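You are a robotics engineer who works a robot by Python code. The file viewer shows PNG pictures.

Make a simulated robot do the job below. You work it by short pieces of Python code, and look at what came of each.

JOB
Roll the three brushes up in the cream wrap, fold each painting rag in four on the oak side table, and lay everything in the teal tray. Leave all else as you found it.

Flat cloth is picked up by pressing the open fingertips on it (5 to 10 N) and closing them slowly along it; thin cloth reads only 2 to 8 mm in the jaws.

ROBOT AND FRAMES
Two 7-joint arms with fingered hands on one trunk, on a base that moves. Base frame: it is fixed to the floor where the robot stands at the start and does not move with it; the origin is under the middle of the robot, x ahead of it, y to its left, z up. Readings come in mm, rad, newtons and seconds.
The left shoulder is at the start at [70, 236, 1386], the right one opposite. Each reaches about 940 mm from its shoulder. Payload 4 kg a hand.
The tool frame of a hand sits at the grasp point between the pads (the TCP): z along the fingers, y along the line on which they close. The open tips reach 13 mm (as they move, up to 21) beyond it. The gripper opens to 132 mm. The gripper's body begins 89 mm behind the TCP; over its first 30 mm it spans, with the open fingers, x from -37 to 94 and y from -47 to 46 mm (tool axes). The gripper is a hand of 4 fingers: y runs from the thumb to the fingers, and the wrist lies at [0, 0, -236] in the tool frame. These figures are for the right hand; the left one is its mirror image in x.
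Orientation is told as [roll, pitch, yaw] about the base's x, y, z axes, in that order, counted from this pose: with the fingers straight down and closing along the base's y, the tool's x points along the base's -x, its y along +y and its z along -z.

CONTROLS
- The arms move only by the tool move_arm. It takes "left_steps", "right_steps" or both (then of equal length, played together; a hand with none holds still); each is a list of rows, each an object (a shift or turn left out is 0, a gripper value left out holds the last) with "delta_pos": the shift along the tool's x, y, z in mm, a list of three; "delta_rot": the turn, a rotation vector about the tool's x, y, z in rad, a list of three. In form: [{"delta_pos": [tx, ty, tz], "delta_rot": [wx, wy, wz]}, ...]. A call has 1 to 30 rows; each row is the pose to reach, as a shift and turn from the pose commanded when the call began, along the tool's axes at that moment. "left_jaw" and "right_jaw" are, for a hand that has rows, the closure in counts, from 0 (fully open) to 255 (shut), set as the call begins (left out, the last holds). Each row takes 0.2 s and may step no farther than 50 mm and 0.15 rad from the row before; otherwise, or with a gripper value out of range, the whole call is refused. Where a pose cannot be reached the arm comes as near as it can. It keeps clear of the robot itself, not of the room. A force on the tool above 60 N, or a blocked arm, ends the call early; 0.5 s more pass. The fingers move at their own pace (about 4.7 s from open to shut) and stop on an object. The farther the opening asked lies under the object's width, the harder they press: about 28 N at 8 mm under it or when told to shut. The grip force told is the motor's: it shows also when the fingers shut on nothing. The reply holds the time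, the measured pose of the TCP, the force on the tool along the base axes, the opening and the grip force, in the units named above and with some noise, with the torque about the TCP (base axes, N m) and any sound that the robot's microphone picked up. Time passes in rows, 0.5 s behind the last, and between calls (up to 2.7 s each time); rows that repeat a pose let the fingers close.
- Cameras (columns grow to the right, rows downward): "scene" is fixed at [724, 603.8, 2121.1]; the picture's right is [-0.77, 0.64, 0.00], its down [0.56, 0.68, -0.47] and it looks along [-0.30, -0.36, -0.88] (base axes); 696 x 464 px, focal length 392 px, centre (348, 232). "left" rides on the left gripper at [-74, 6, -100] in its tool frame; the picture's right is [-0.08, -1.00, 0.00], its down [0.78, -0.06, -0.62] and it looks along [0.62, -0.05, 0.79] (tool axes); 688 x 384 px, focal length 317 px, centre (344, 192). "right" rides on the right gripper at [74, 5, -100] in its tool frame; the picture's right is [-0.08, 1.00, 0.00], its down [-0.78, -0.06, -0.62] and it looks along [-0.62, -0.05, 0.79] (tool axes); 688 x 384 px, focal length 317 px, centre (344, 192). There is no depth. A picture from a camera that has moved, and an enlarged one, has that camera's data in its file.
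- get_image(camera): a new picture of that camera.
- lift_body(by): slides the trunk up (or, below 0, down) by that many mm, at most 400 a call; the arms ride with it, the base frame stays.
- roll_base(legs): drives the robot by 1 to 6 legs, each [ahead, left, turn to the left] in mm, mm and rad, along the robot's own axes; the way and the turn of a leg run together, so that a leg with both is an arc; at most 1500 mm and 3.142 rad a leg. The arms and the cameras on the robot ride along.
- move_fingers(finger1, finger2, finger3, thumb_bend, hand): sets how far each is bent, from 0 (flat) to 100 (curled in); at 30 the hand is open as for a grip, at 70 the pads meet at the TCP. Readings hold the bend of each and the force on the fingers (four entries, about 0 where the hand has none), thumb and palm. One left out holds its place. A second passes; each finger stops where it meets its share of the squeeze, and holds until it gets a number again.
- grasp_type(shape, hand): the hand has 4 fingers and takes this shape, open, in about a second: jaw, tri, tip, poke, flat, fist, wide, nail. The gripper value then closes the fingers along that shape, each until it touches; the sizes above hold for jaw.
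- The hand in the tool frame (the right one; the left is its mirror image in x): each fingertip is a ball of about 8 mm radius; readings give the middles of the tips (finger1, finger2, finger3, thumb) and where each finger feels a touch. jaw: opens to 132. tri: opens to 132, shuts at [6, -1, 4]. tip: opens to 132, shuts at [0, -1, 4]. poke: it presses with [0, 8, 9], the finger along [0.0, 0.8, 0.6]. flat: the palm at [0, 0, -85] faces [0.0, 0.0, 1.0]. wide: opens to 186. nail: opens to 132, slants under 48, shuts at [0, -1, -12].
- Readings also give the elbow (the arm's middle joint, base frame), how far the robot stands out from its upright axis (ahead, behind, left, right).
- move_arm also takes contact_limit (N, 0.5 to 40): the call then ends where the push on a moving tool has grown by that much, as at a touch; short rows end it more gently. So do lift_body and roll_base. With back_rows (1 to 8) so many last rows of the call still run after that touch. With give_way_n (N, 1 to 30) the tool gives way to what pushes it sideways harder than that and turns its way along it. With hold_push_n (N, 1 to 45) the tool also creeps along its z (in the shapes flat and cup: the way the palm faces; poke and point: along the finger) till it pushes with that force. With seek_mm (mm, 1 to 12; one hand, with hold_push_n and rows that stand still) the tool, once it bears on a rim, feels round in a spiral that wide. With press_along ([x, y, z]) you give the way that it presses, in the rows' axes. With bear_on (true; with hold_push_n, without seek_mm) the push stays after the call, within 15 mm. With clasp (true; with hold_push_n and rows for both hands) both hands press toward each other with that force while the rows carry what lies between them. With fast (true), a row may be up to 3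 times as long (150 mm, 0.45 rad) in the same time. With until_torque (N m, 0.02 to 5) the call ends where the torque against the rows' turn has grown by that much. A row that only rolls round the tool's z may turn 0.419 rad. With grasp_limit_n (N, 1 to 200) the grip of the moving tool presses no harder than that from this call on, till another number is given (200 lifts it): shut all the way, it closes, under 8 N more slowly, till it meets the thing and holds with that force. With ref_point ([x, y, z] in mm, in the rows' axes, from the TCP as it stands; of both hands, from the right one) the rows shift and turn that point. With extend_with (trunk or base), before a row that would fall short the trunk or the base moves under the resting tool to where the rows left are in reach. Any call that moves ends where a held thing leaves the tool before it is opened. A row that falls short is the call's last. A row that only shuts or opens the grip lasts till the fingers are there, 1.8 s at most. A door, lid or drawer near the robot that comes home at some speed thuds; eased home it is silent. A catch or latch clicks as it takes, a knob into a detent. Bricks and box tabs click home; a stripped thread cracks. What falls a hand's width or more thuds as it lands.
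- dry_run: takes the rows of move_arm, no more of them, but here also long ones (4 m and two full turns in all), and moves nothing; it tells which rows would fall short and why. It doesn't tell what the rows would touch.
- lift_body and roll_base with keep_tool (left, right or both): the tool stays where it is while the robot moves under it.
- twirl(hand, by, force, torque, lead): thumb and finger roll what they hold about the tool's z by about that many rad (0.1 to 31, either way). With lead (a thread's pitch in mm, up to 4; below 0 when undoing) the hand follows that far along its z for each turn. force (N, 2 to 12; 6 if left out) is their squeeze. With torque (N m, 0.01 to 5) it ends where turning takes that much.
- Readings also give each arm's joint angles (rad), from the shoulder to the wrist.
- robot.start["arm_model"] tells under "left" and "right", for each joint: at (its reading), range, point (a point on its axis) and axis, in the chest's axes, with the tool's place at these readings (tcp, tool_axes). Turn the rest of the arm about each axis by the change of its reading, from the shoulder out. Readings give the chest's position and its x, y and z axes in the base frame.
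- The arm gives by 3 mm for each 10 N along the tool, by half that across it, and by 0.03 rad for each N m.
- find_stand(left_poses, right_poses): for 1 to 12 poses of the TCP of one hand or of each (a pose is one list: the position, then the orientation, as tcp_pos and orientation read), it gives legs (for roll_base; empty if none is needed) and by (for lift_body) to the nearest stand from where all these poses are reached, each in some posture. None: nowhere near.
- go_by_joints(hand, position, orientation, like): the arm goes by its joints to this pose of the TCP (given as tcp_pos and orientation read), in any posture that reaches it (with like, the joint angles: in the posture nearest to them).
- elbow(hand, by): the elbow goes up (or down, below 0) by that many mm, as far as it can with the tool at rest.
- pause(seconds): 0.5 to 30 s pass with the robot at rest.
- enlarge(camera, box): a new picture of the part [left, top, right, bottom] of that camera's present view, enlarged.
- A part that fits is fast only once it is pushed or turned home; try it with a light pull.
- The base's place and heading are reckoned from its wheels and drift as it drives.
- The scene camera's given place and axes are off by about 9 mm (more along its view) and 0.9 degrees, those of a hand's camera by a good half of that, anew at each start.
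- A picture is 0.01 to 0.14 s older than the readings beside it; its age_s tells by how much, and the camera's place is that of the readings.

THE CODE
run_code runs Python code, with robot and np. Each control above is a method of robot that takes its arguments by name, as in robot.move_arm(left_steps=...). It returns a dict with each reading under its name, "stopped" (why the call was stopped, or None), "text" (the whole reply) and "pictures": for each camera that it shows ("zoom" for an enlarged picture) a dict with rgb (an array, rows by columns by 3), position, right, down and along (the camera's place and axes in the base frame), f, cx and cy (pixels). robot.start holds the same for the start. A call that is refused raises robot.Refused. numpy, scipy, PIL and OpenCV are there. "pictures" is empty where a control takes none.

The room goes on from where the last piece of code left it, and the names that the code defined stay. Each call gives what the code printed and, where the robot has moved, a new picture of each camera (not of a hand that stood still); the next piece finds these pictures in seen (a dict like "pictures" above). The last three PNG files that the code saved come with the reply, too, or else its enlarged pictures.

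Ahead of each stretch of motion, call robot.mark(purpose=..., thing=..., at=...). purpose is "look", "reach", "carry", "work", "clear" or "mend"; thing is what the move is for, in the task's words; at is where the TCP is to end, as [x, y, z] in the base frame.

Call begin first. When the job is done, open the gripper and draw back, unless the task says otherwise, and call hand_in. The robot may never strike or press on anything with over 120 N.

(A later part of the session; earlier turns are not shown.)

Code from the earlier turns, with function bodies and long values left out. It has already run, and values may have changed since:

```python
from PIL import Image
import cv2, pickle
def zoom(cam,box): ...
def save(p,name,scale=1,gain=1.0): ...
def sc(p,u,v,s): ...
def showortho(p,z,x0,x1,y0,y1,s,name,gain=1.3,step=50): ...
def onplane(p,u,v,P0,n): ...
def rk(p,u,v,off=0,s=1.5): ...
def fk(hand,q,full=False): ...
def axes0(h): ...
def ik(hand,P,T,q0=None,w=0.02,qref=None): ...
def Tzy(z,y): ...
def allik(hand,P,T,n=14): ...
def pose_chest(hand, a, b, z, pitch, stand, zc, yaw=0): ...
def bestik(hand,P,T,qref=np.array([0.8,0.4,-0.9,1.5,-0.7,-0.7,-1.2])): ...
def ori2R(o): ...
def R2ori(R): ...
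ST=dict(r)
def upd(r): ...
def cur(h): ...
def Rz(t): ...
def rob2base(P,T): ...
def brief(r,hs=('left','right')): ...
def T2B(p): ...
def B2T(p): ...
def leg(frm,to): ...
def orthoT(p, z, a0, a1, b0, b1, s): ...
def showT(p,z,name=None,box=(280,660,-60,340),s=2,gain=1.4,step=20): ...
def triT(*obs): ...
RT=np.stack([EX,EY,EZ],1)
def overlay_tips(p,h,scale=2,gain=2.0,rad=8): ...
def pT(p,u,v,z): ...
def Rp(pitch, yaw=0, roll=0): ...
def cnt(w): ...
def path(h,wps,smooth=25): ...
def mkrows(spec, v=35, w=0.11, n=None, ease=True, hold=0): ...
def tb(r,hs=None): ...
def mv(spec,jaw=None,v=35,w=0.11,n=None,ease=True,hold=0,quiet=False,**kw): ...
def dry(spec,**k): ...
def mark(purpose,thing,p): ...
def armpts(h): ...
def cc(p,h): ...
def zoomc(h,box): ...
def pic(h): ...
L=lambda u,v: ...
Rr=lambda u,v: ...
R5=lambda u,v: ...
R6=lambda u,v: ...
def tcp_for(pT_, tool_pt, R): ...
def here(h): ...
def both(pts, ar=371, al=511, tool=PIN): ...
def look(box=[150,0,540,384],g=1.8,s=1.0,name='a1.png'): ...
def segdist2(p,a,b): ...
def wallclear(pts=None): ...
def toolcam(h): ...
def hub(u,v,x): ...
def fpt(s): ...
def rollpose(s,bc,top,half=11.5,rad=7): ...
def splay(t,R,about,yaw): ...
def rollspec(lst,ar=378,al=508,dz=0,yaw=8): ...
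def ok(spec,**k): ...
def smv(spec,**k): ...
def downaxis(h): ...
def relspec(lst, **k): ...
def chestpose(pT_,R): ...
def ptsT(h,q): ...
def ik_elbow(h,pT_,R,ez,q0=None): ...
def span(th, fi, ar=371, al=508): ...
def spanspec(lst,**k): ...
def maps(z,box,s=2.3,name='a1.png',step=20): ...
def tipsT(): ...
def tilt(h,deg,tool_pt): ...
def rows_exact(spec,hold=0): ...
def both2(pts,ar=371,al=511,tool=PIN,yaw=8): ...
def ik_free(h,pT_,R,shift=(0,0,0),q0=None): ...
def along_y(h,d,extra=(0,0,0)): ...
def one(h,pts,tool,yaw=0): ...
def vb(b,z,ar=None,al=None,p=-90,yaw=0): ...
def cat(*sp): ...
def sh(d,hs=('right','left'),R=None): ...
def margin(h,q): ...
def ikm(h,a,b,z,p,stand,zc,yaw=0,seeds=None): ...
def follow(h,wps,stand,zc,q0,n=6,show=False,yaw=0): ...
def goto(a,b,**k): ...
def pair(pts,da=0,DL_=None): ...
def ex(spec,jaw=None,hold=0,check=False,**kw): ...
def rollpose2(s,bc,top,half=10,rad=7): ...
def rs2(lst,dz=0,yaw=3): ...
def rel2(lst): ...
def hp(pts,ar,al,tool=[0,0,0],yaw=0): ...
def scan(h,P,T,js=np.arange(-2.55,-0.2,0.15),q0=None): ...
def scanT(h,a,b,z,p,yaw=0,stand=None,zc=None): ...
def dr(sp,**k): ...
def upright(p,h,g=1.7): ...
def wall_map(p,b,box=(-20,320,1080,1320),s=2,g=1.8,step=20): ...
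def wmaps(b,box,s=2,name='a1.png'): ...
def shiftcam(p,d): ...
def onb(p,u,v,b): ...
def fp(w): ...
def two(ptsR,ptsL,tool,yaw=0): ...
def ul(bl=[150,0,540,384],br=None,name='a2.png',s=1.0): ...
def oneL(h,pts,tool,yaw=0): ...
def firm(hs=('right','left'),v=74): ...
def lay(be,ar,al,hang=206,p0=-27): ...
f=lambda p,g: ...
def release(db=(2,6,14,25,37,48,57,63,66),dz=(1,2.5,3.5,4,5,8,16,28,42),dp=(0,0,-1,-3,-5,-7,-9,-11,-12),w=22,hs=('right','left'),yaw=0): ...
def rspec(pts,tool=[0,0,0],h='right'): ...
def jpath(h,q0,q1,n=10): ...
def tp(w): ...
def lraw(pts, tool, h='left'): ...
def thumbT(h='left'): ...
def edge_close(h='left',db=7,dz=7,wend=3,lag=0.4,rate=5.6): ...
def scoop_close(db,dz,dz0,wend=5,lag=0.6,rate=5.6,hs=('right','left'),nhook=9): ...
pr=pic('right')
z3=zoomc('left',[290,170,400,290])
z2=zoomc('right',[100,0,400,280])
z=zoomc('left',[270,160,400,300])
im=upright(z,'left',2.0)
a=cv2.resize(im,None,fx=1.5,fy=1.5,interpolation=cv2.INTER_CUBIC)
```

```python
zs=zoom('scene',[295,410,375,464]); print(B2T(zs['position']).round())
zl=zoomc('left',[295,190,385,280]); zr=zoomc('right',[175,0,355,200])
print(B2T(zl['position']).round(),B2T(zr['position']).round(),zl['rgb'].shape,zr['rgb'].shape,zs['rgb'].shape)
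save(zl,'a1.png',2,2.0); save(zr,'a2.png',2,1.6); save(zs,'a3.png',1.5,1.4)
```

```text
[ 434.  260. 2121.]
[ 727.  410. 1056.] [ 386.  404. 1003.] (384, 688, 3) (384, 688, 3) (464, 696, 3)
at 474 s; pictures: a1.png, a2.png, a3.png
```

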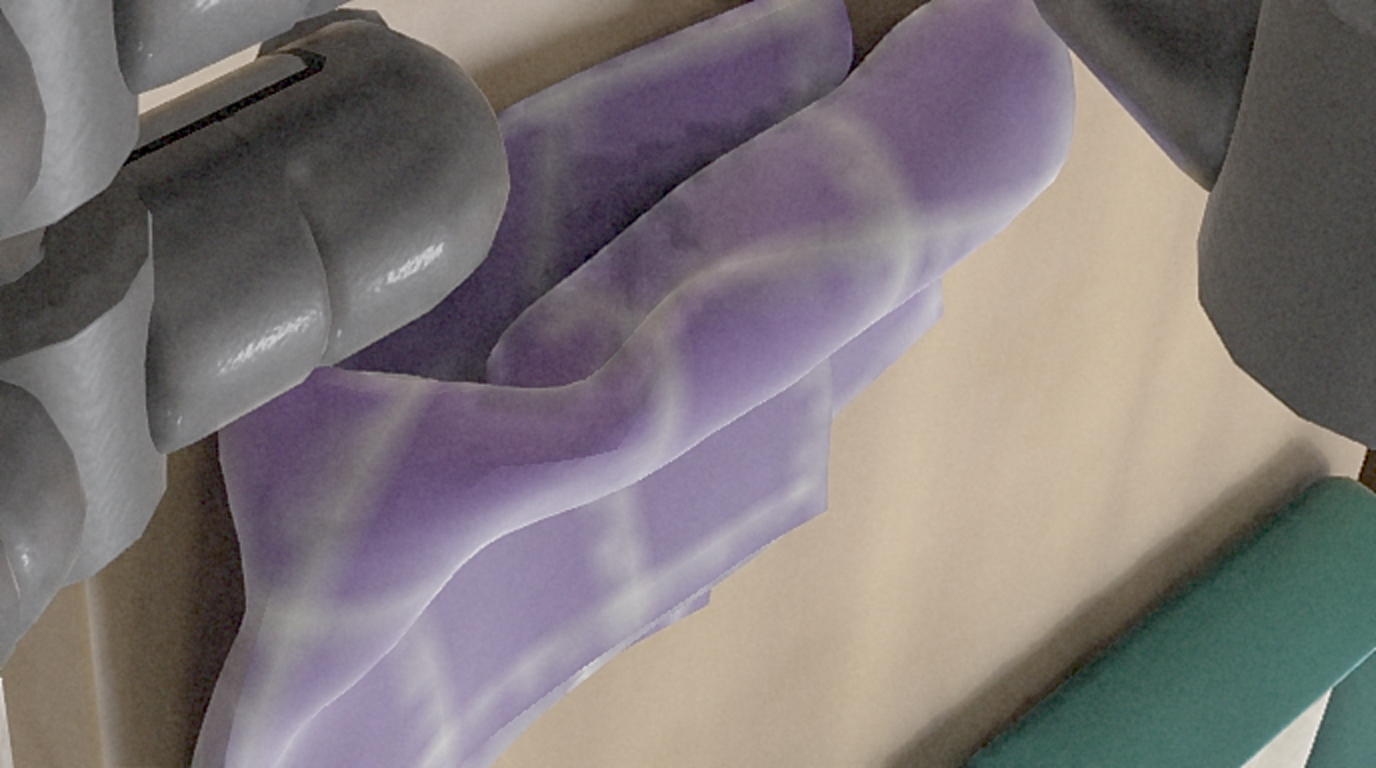

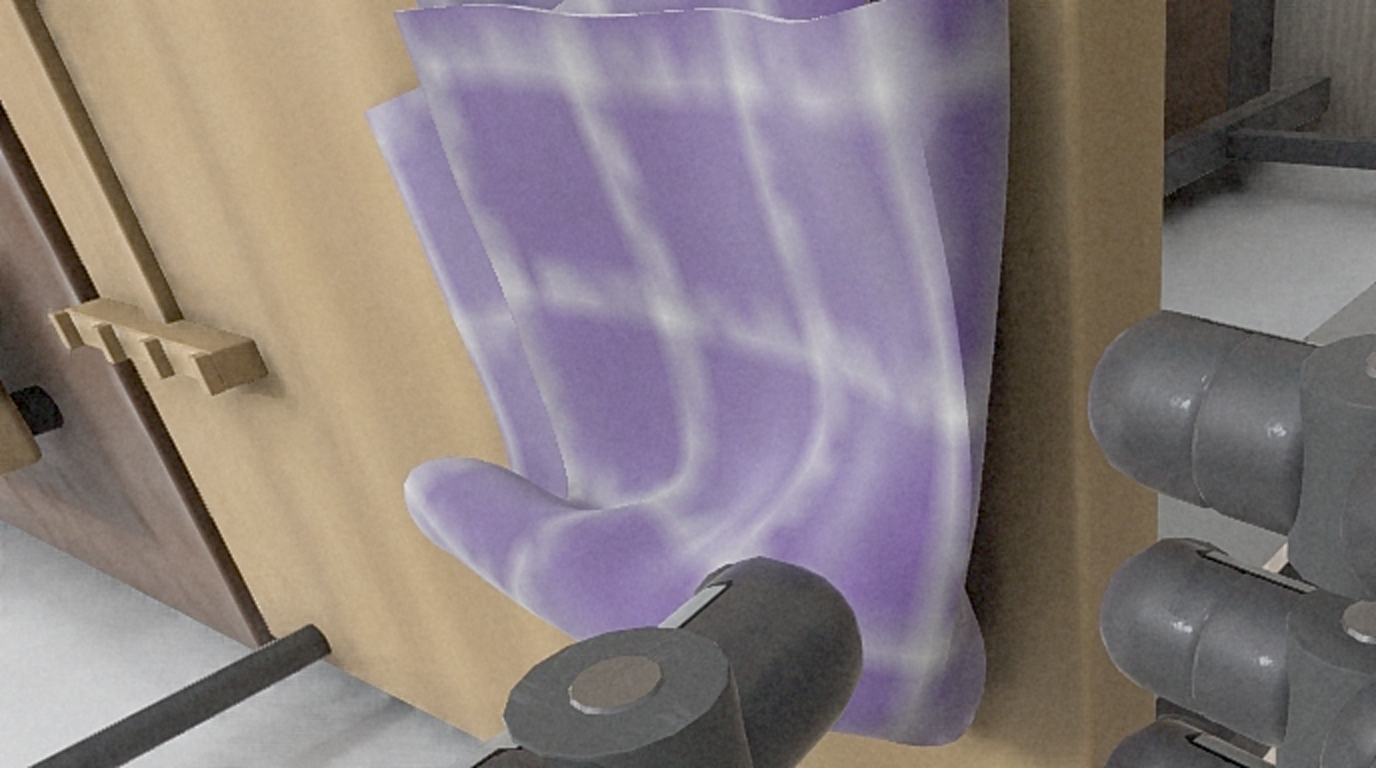

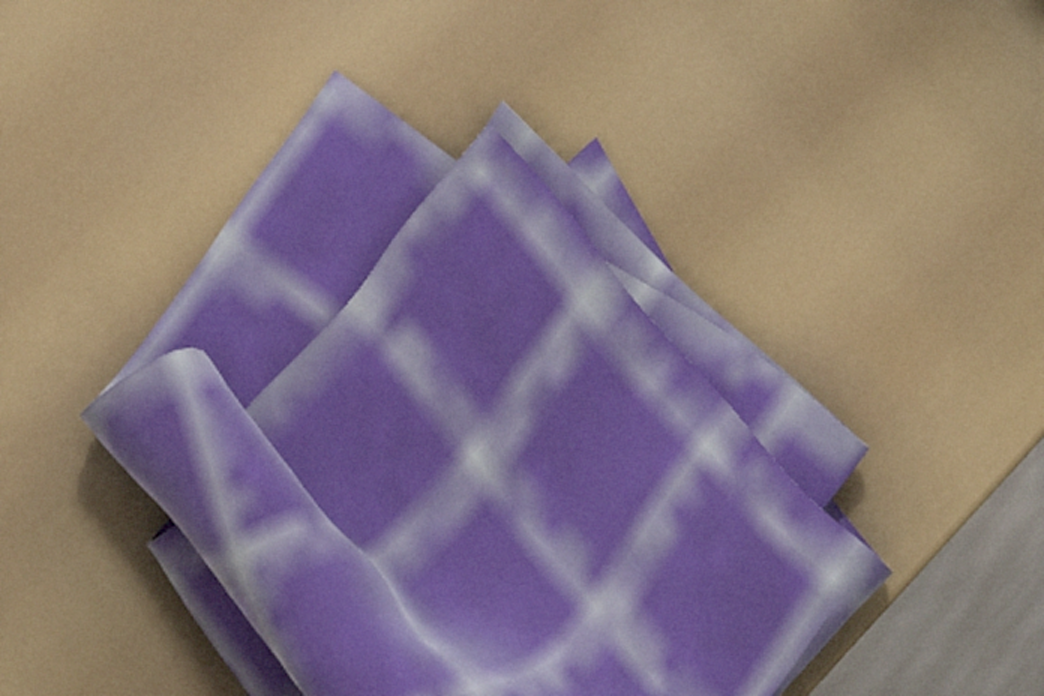

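```python
sp=rspec([(450,262,915,-70,0),(448,250,883,-78,0),(470,250,881,-78,0),(520,250,879,-78,0),(522,275,915,-70,0),(490,325,925,-55,0)],tool=fp(23))
mark('mend','purple painting rag',sp['right'][3][0])
print(dr(sp,v=14,w=0.1))
s1={'right':sp['right'][:4]}
smv(s1,v=14,w=0.1)
z=zoomc('left',[270,160,400,300]); im=upright(z,'left',2.0); a=cv2.resize(im,None,fx=1.5,fy=1.5,interpolation=cv2.INTER_CUBIC); Image.fromarray(a).save('a1.png')
```

```text
every row is in reach
right t=477.2 T=[519.5 231.2 887.5] pitch=-78.1 F=[-0.2 -0.3  0.4] w=22.9 g=0.0 ff=[0.1, 0.0, 0.1, 0.0, 0.1, 0.0] q=[ 1.78 -0.1  -2.13  1.17 -1.04  0.21 -0.21] el=[ 296.  450. 1297.]
at 477 s; pictures: scene, right, a1.png
```

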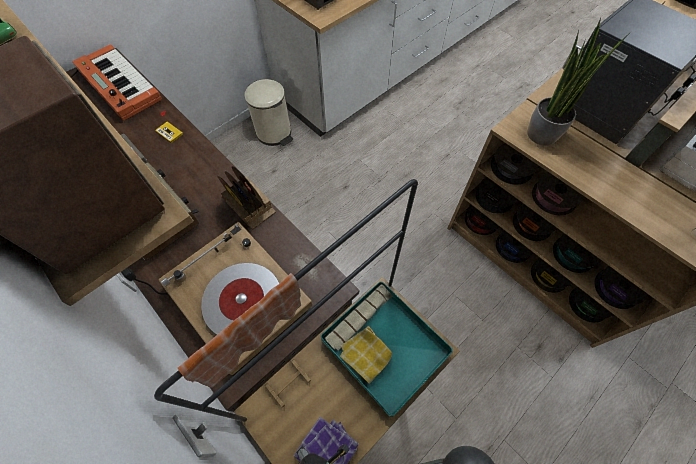

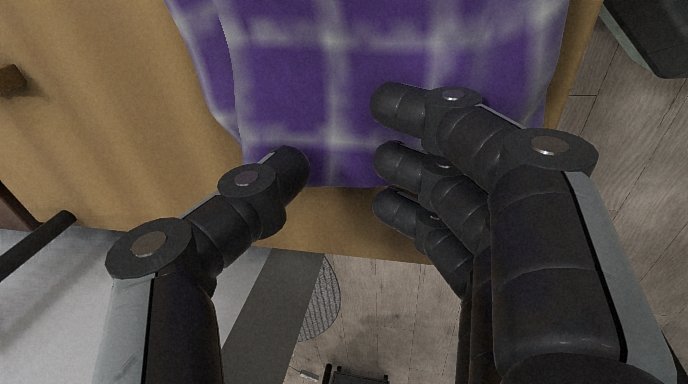

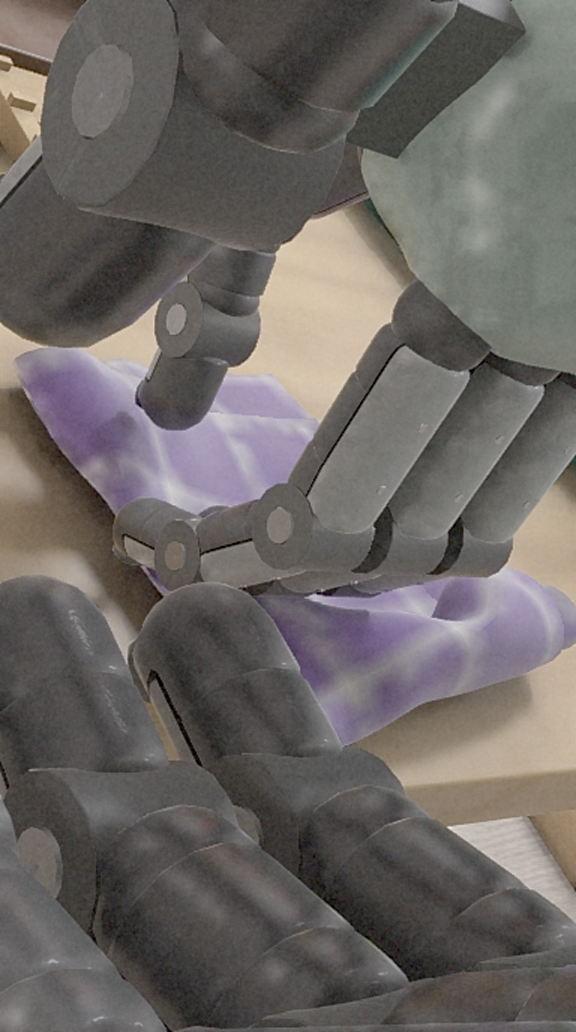

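```python
s2=rspec([(521,256,905,-75,0),(505,300,920,-62,0),(450,345,905,-50,0)],tool=fp(23))
mark('clear','purple painting rag',s2['right'][-1][0])
smv(s2,v=22,w=0.1)
z=zoom('scene',[285,400,385,464])
showT(z,832,'a3.png',box=(360,580,130,330),s=4)
z2=zoomc('right',[100,0,400,280]); im=upright(z2,'right',1.7); Image.fromarray(cv2.resize(im,None,fx=1.5,fy=1.5,interpolation=cv2.INTER_CUBIC)).save('a2.png')
z=zoomc('left',[270,160,400,300]); im=upright(z,'left',2.0); a=cv2.resize(im,None,fx=1.5,fy=1.5,interpolation=cv2.INTER_CUBIC); Image.fromarray(a).save('a1.png')
```

```text
right t=479.6 T=[450.5 333.3 921.5] pitch=-50.3 F=[-0.5 -0.3  0.5] w=22.9 g=0.0 ff=[0.1, 0.0, 0.0, 0.0, 0.0, 0.0] q=[ 1.96  0.01 -2.18  2.06 -1.18 -0.55  0.48] el=[ 254.  460. 1357.]
at 480 s; pictures: scene, right, a3.png, a2.png, a1.png
```

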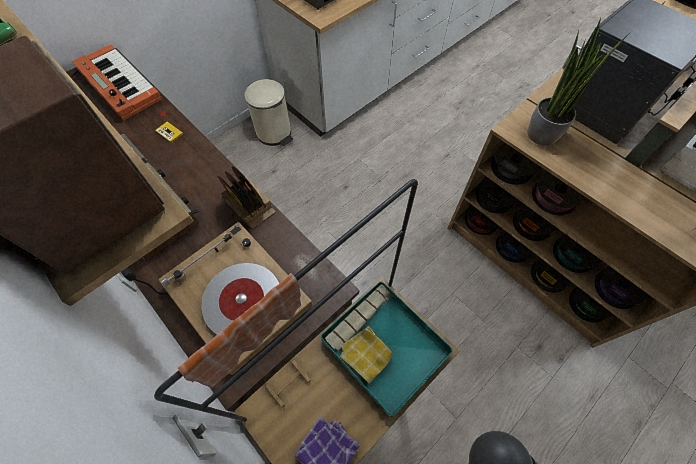

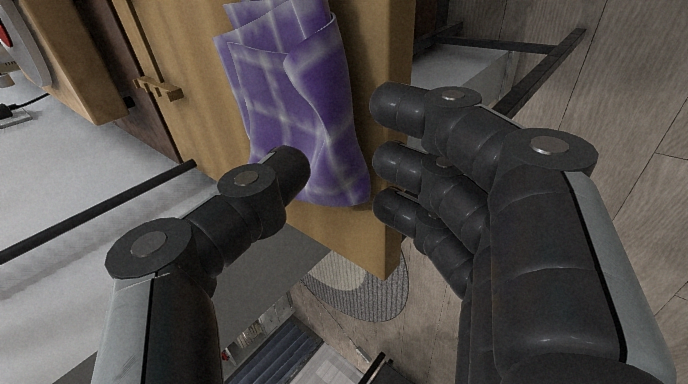

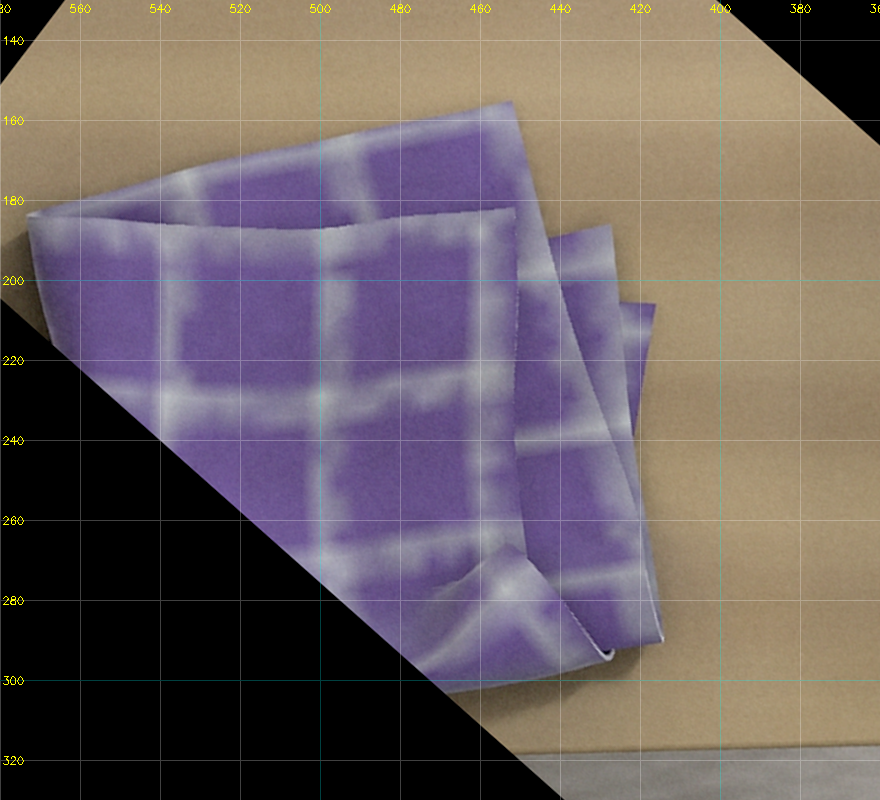

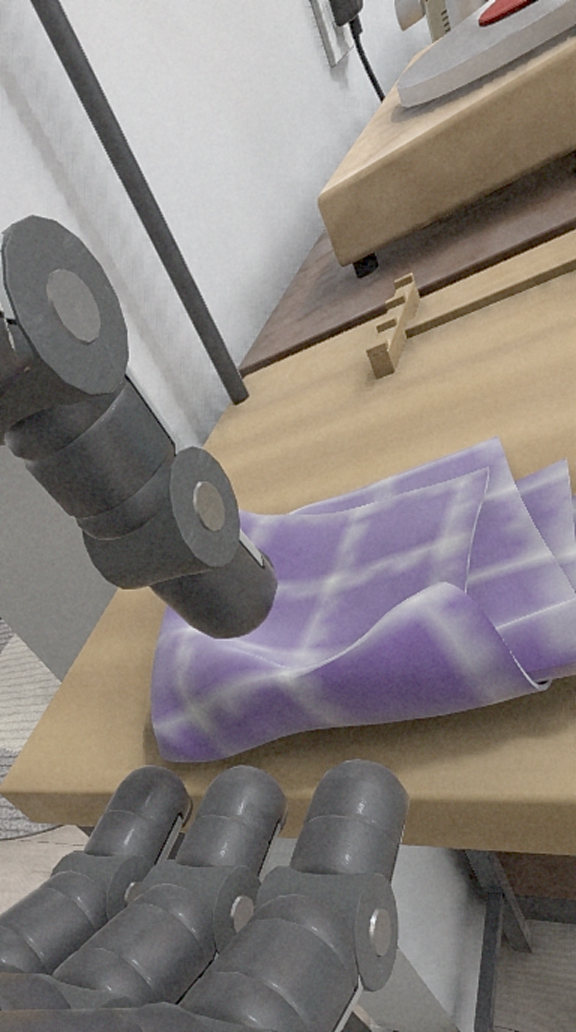

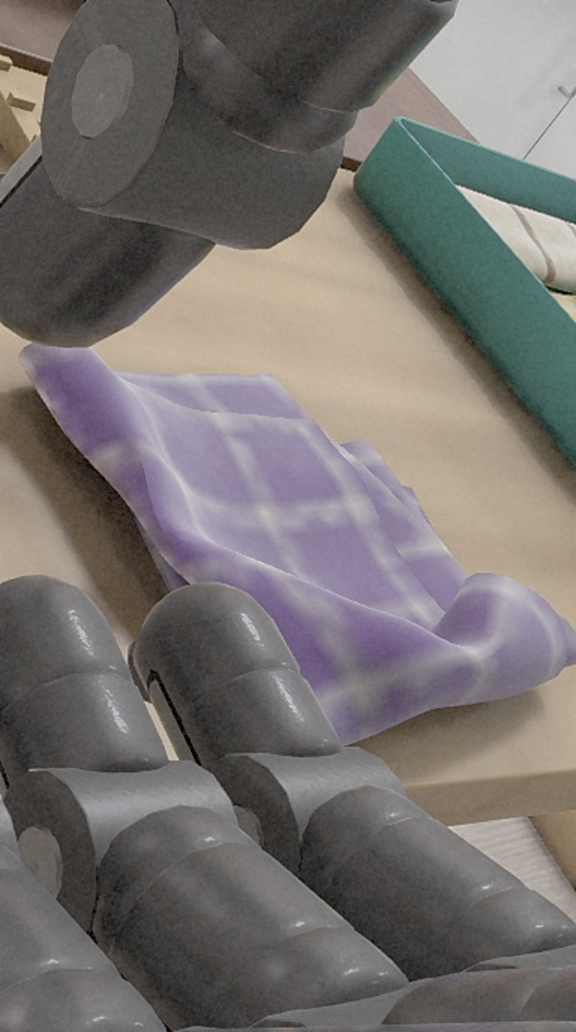

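```python
s2=rspec([(455,270,930,-66,3),(460,185,915,-80,8),(460,167,893,-84,10)],tool=fp(58))
mark('mend','purple painting rag',s2['right'][-1][0])
print(dr(s2,v=24,w=0.1))
smv(s2,v=24,w=0.1,jaw={'right':58})
pr=pic('right'); showT(pr,863,'a1.png',box=(360,580,100,300),s=4,gain=1.6); tipsT()
```

```text
right hand would fall short: row 11 (row 11: joint 3 at its end (1 is at the shoulder); short by 6.0 mm and 0.017 rad; another posture of the arm reaches the last pose; with extend_with the robot looks for a place from which the rows are in reach)
right hand would fall short: row 11 (row 11: joint 3 at its end (1 is at the shoulder); short by 6.0 mm and 0.017 rad; another posture of the arm reaches the last pose; with extend_with the robot looks for a place from which the rows are in reach)
right fingertips at the last pose, as now bent (base frame): [[735.0, 489.0, 894.0], [757.0, 494.0, 895.0], [779.0, 499.0, 895.0], [766.0, 453.0, 900.0]]
Traceback (most recent call last):
  File "code205", line 4, in <module>
    smv(s2,v=24,w=0.1,jaw={'right':58})
    ~~~^^^^^^^^^^^^^^^^^^^^^^^^^^^^^^^^
  File "code47", line 18, in smv
    assert ok(spec,**k),'dry run failed'
           ~~^^^^^^^^^^
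AssertionError: dry run failed
at 480 s; pictures: scene
```

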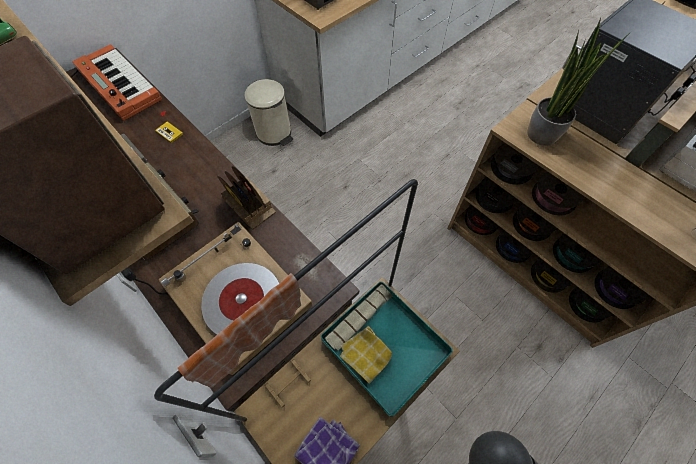

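```python
for p,w in[(-80,58),(-76,58),(-76,70),(-72,70),(-72,84),(-68,84)]:
    s2=rspec([(455,270,930,-62,3),(460,185,915,p+3,8),(460,167,893,p,10),(460,167,866,p,10),(433,191,866,p,5)],tool=fp(w))
    print(p,w,s2['right'][2][0].round(),dr(s2,v=24,w=0.1)[:150])
am=robot.start['arm_model']['right']; print([j['range'] for j in am['joints']] if 'joints' in am else am.keys())
```

```text
-80 58 [466. 132. 904.] every row is in reach
-76 58 [466. 132. 906.] every row is in reach
-76 70 [467. 127. 908.] every row is in reach
-72 70 [467. 128. 911.] every row is in reach
-72 84 [468. 121. 913.] every row is in reach
-68 84 [468. 123. 916.] every row is in reach
dict_keys(['at', 'range', 'point', 'axis', 'slides', 'tcp', 'tool_axes'])
at 480 s; pictures: scene
```

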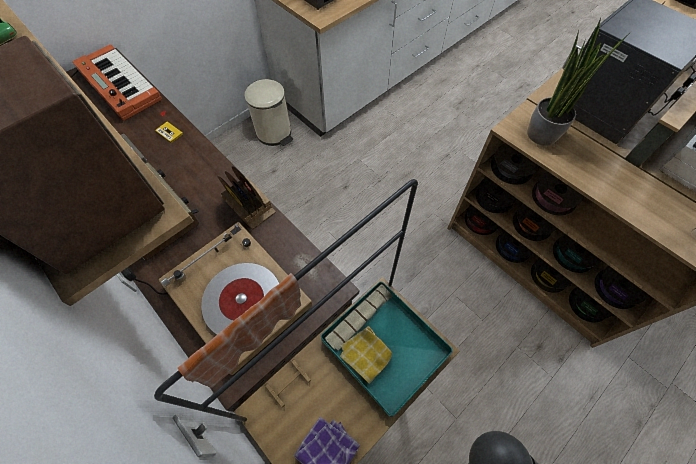

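```python
s2=rspec([(455,270,930,-62,3),(460,185,915,-75,8),(460,168,890,-78,10)],tool=fp(68))
mark('mend','purple painting rag',s2['right'][-1][0])
smv(s2,v=24,w=0.1,jaw={'right':68})
pr=pic('right'); showT(pr,863,'a1.png',box=(360,580,100,300),s=4,gain=1.6); tipsT()
```

```text
right t=482.4 T=[468.  127.  904.6] pitch=-77.9 F=[-0.3 -0.1  0.5] w=68.1 g=0.2 ff=[0.1, 0.0, 0.1, 0.0, 0.1, 0.0] q=[ 1.69 -0.18 -2.26  0.63 -1.02  0.48 -0.74] el=[ 319.  453. 1262.]
left [array([677.2, 346.2, 970.4]), array([654.5, 346.1, 970.6]), array([631.5, 345.8, 970.9]), array([654.1, 317.9, 999.8])] tq [-0.02  0.03 -0.05]
right [array([438. , 162.1, 889.4]), array([461.1, 165.8, 890.2]), array([482.8, 170.5, 891. ]), array([476.4,  84.5, 910.8])] tq [ 0.02 -0.05  0.01]
at 482 s; pictures: scene, right, a1.png
```

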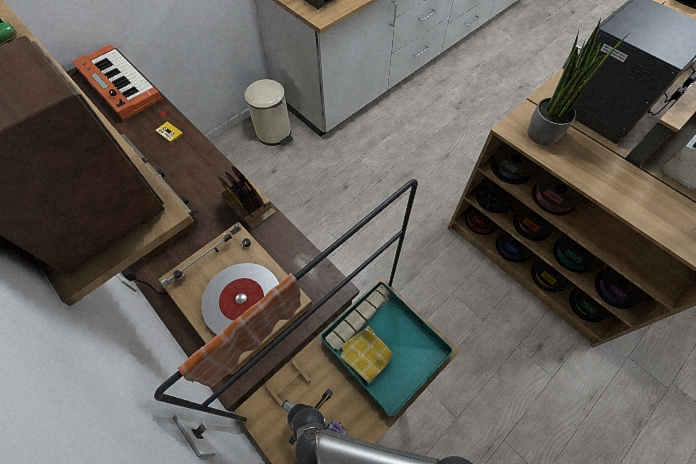

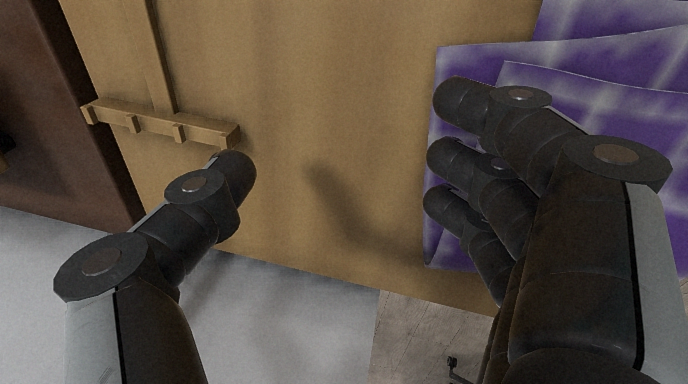

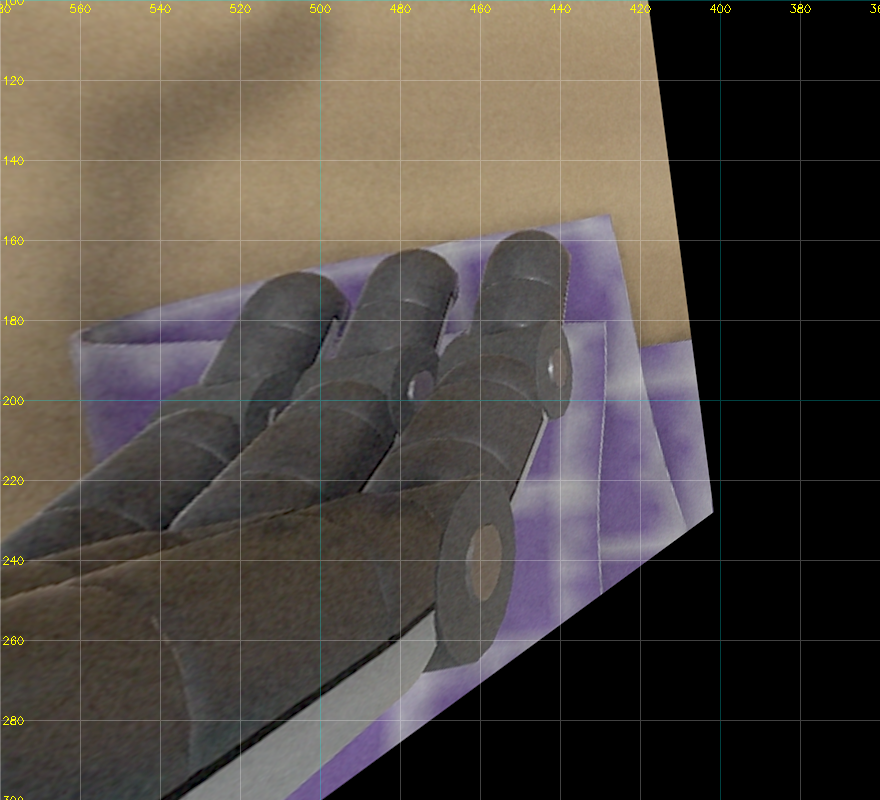

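```python
s2=rspec([(460.5,168.5,z,-78,10) for z in(882,876,873,871,869,867,865)],tool=fp(68))
ex(s2,contact_limit=2.0); tipsT()
```

```text
STOPPED: stopped in row 7 (right hand): the force on the tool changed by as much as was asked; the commanded pose now lies on the row's line, as far along as the tool got
right t=484.5 T=[467.  128.2 881.7] pitch=-77.9 F=[-0.8 -0.1  0.7] w=67.7 g=0.2 ff=[0.0, 0.0, 0.0, 0.0, 0.0, 0.1] q=[ 1.65 -0.19 -2.27  0.61 -1.    0.46 -0.73] el=[ 321.  453. 1248.]
left [array([677.2, 346. , 970.1]), array([654.5, 345.9, 970.3]), array([631.5, 345.6, 970.6]), array([654.1, 317.7, 999.5])] tq [-0.01  0.04 -0.05]
right [array([437.4, 163.7, 866.7]), array([460.6, 167.2, 867.3]), array([482.2, 171.6, 868.2]), array([474.9,  85.7, 887.8])] tq [-0.01 -0.11  0.03]
at 484 s; pictures: scene, right
```

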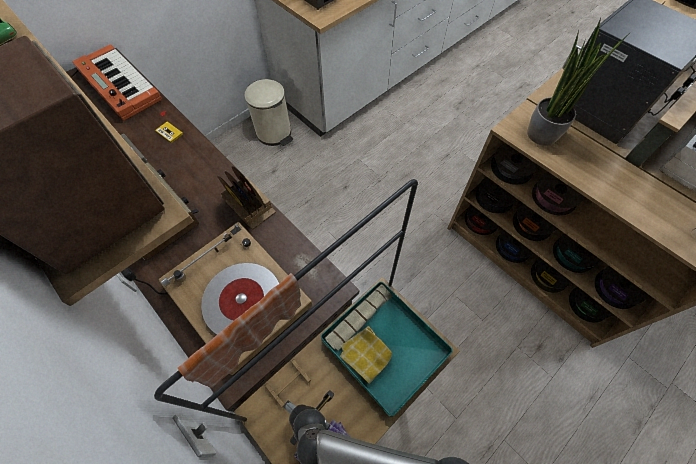

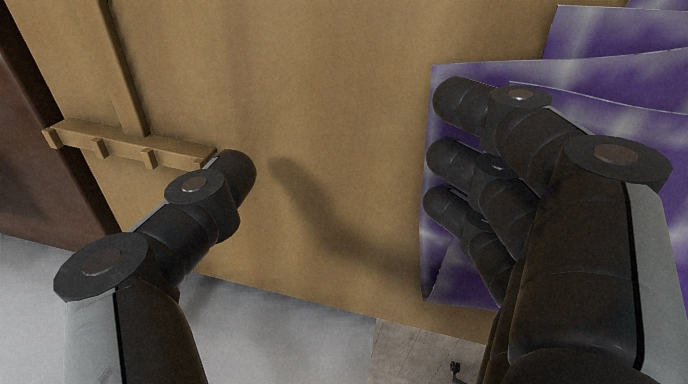

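```python
print((RT.T@cur('right')[1]).round(3),ST['right_fingertips'])
z0=867.0
pts=[(460.5,167.5,z0,-78,10)]*3+[(460.5-26*u,167.5+22*u,z0,-78,10-6*u) for u in(.08,.2,.35,.5,.65,.8,.92,1)]
s2=rspec(pts,tool=fp(68)); mark('mend','purple painting rag',s2['right'][-1][0])
ex(s2,hold_push_n=2.5,press_along=downaxis('right')); tipsT()
pr=pic('right'); showT(pr,863,'a1.png',box=(360,580,130,330),s=4,gain=1.6)
z=zoomc('left',[270,160,400,300]); im=upright(z,'left',2.0); a=cv2.resize(im,None,fx=1.5,fy=1.5,interpolation=cv2.INTER_CUBIC); Image.fromarray(a).save('a2.png')
```

```text
[[-0.99 -0.16  0.03]
 [-0.17  0.96 -0.21]
 [ 0.   -0.21 -0.98]] [[23.2, 42.2, 6.3], [-0.2, 41.6, 5.7], [-22.3, 42.1, 4.7], [-0.7, -43.6, 3.2]]
right t=487.2 T=[437.  149.3 881.5] pitch=-78.5 F=[ 0.3 -0.9  2.7] w=68.1 g=0.1 ff=[0.0, 0.1, 0.0, 0.0, 0.0, 0.0] q=[ 1.69 -0.03 -2.15  0.87 -1.04  0.3  -0.62] el=[ 270.  442. 1267.]
left [array([677.2, 346. , 970.2]), array([654.5, 345.9, 970.4]), array([631.5, 345.6, 970.7]), array([654.1, 317.7, 999.6])] tq [-0.03  0.05 -0.06]
right [array([410.7, 187.4, 869. ]), array([434. , 189.6, 868.4]), array([456.2, 191.2, 868.4]), array([441.1, 106.2, 887.1])] tq [ 0.15 -0.03 -0.01]
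at 487 s; pictures: scene, right, a1.png, a2.png
```

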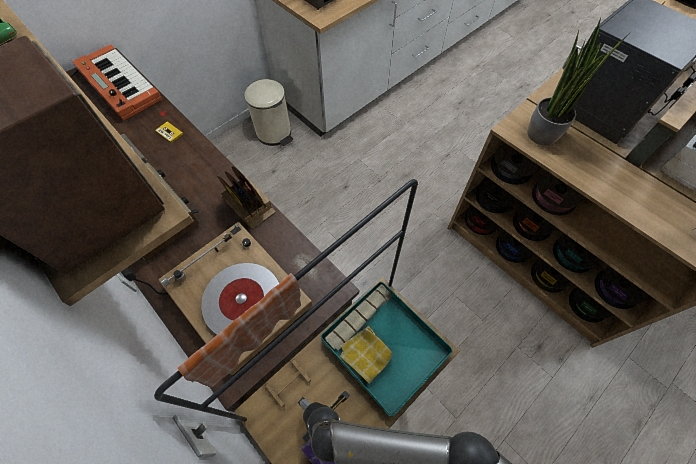

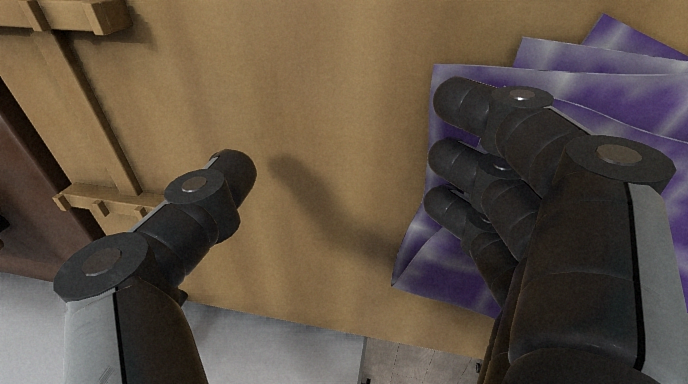

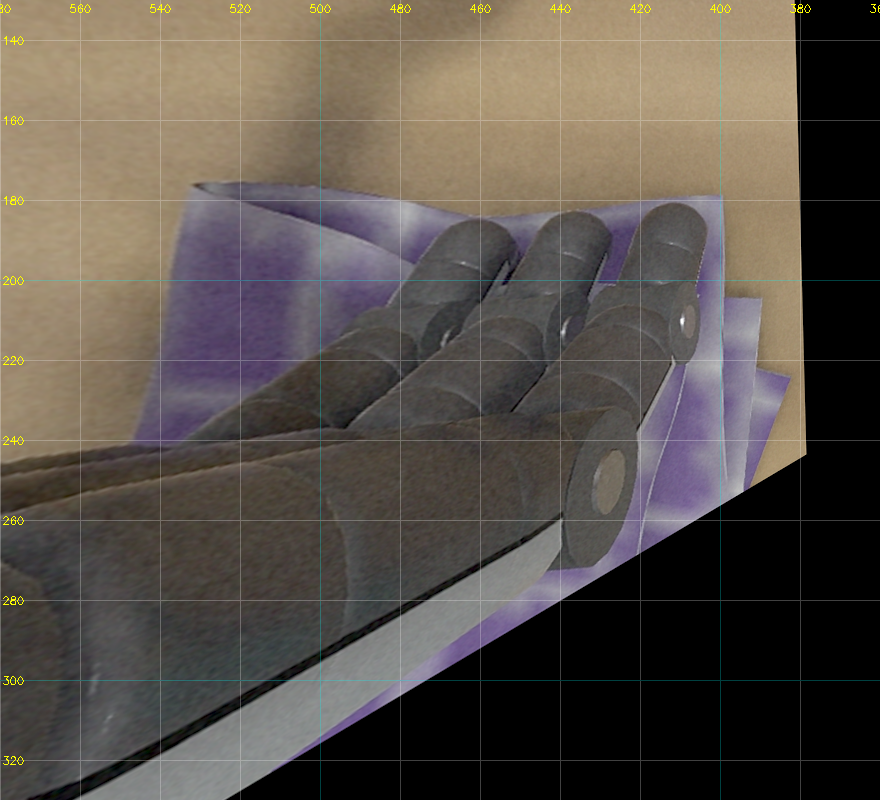

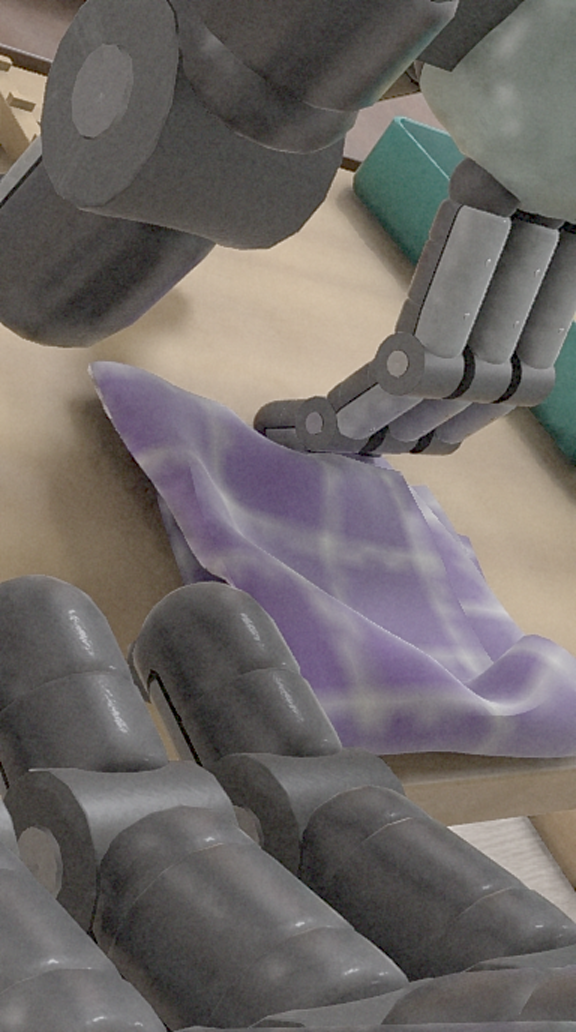

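```python
s2=rspec([(434,190,885,-78,4),(436,215,915,-72,2),(445,330,935,-55,0),(445,365,905,-48,0)],tool=fp(68))
mark('clear','purple painting rag',s2['right'][-1][0])
smv(s2,v=24,w=0.1,jaw={'right':64})
z=zoom('scene',[285,400,385,464])
showT(z,832,'a3.png',box=(360,580,130,350),s=4)
z2=zoomc('right',[100,0,400,280]); im=upright(z2,'right',1.7); Image.fromarray(cv2.resize(im,None,fx=1.5,fy=1.5,interpolation=cv2.INTER_CUBIC)).save('a2.png')
z=zoomc('left',[270,160,400,300]); im=upright(z,'left',2.0); a=cv2.resize(im,None,fx=1.5,fy=1.5,interpolation=cv2.INTER_CUBIC); Image.fromarray(a).save('a1.png')
```

```text
right t=490.1 T=[445.5 337.6 935.6] pitch=-47.7 F=[-0.5  0.2  0.4] w=63.6 g=0.1 ff=[0.0, 0.0, 0.0, 0.0, 0.0, 0.1] q=[ 1.96  0.03 -2.15  2.12 -1.26 -0.6   0.55] el=[ 250.  459. 1357.]
at 490 s; pictures: scene, right, a3.png, a2.png, a1.png
```

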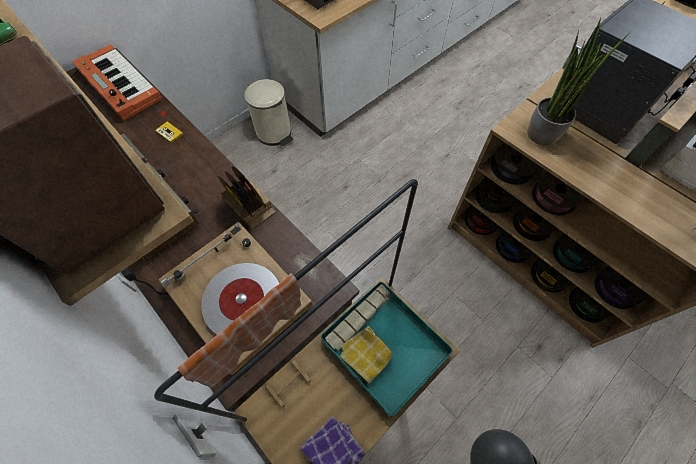

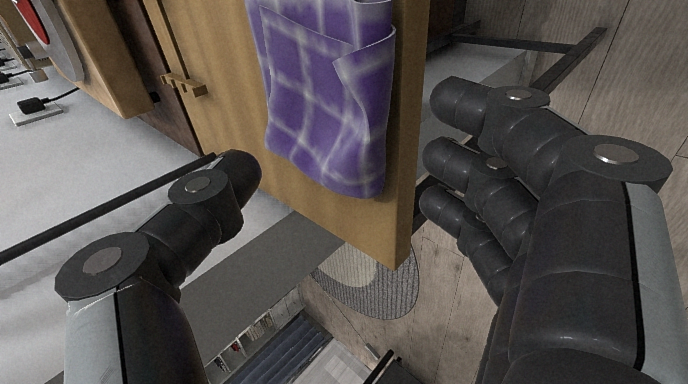

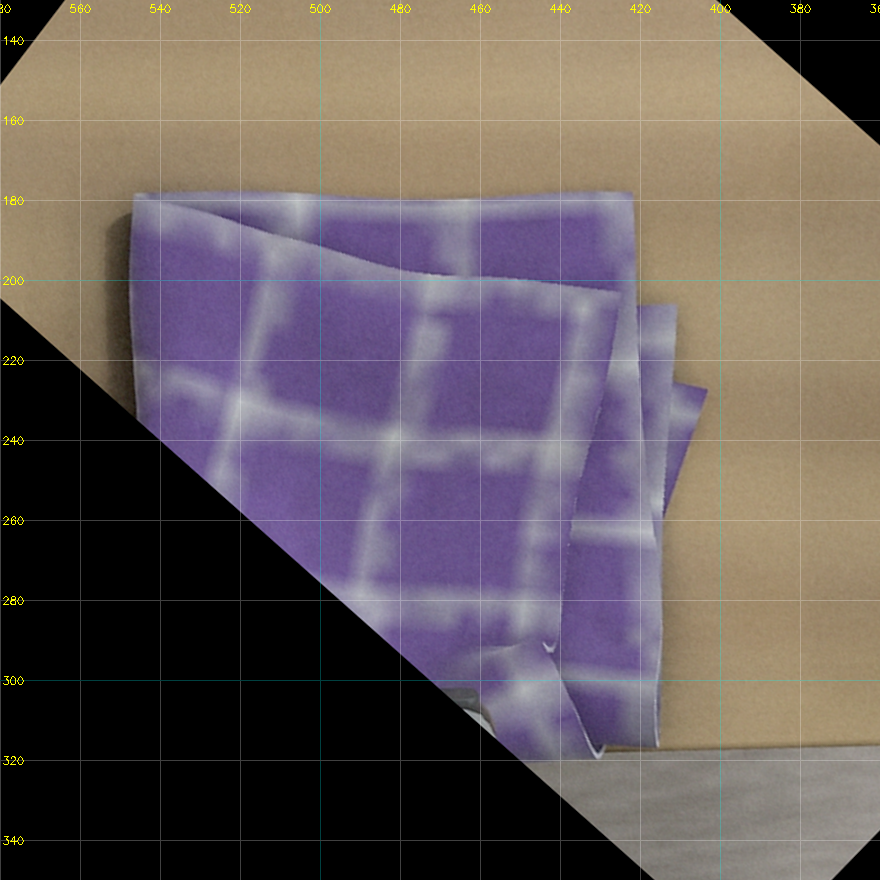

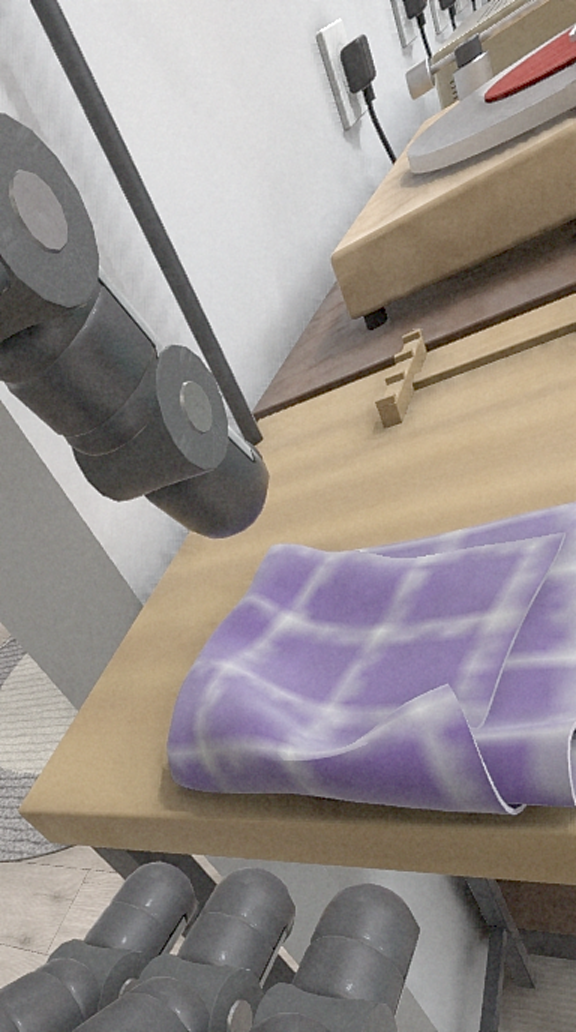

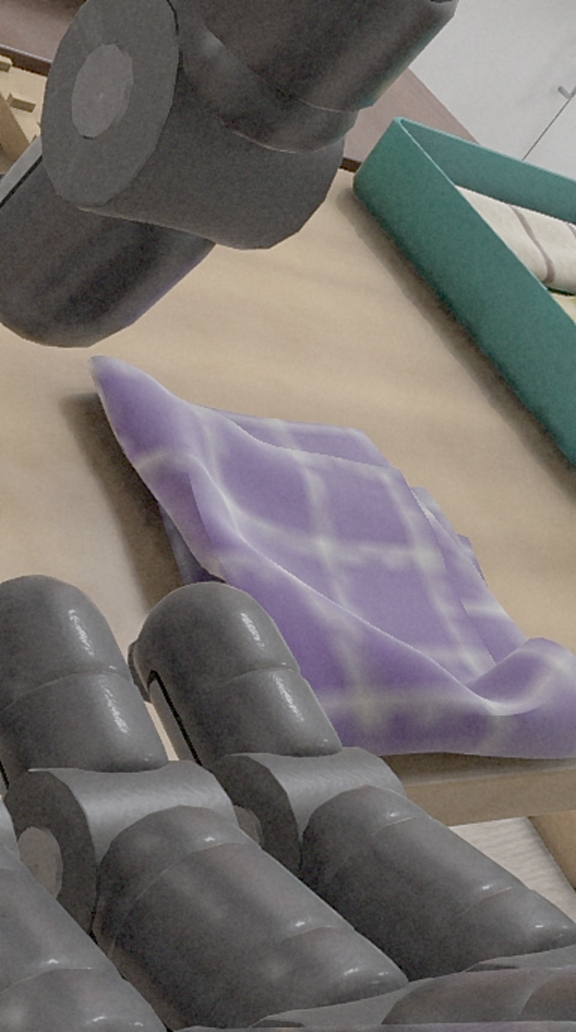

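```python
mark('mend','purple painting rag',[396.5,207.7,873])
sp=rspec([(430,290,935,-62,8),(398,212,915,-88,19),(396.5,207.7,895,-92,20.5)])
print(dr(cat(sp,rspec([(396.5,207.7,868,-92,20.5),(396.5,207.7,868,-92,32)])),v=24,w=0.1))
r=upd(robot.grasp_type(shape='tip',hand='right')); print(ST['right_fingertips'],ST['right_width'],ST['right_bend'])
```

```text
every row is in reach
[[23.5, 96.9, -8.2], [0.0, 72.3, 6.0], [-24.2, 97.2, -7.5], [0.1, -72.8, 4.9]] 130.2 [7.0, 31.0, 8.0, 32.0]
at 491 s; pictures: scene, right
```

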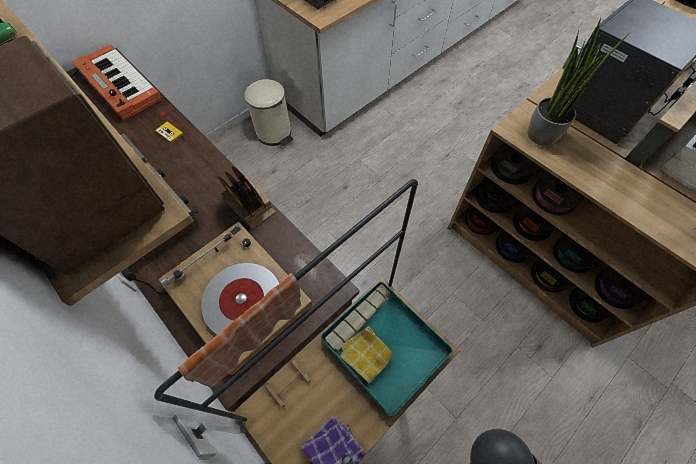

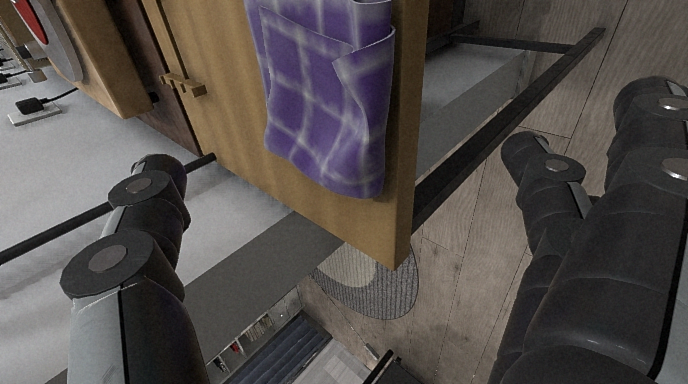

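```python
sp=rspec([(430,290,942,-64,8),(398,212,915,-88,19),(396.5,207.7,888,-92,20.5)])
smv(sp,n=16,jaw={'right':31})
pr=pic('right'); showT(pr,863,'a1.png',box=(340,500,140,320),s=5,gain=1.6); tipsT(); print(ST['right_fingertips'])
```

```text
right t=494.6 T=[395.9 206.6 888.8] pitch=-91.8 F=[-0.3 -0.2  0.4] w=33.3 g=0.0 ff=[0.0, 0.0, 0.1, 0.1, 0.1, 0.1] q=[ 1.76  0.01 -2.25  0.96 -1.13  0.55 -0.91] el=[ 254.  443. 1289.]
left [array([677.1, 345.9, 970.5]), array([654.4, 345.8, 970.7]), array([631.4, 345.5, 971. ]), array([654. , 317.6, 999.9])] tq [-0.03  0.   -0.02]
right [array([340.3, 292.1, 901.7]), array([388.2, 229.3, 884.7]), array([382.2, 309.7, 903. ]), array([405.6, 182.3, 884.9])] tq [ 0.01 -0.04  0.  ]
[[22.9, 99.8, -9.3], [-0.6, 23.9, 4.9], [-22.5, 102.0, -10.7], [-0.8, -26.2, 3.0]]
at 495 s; pictures: scene, right, a1.png
```

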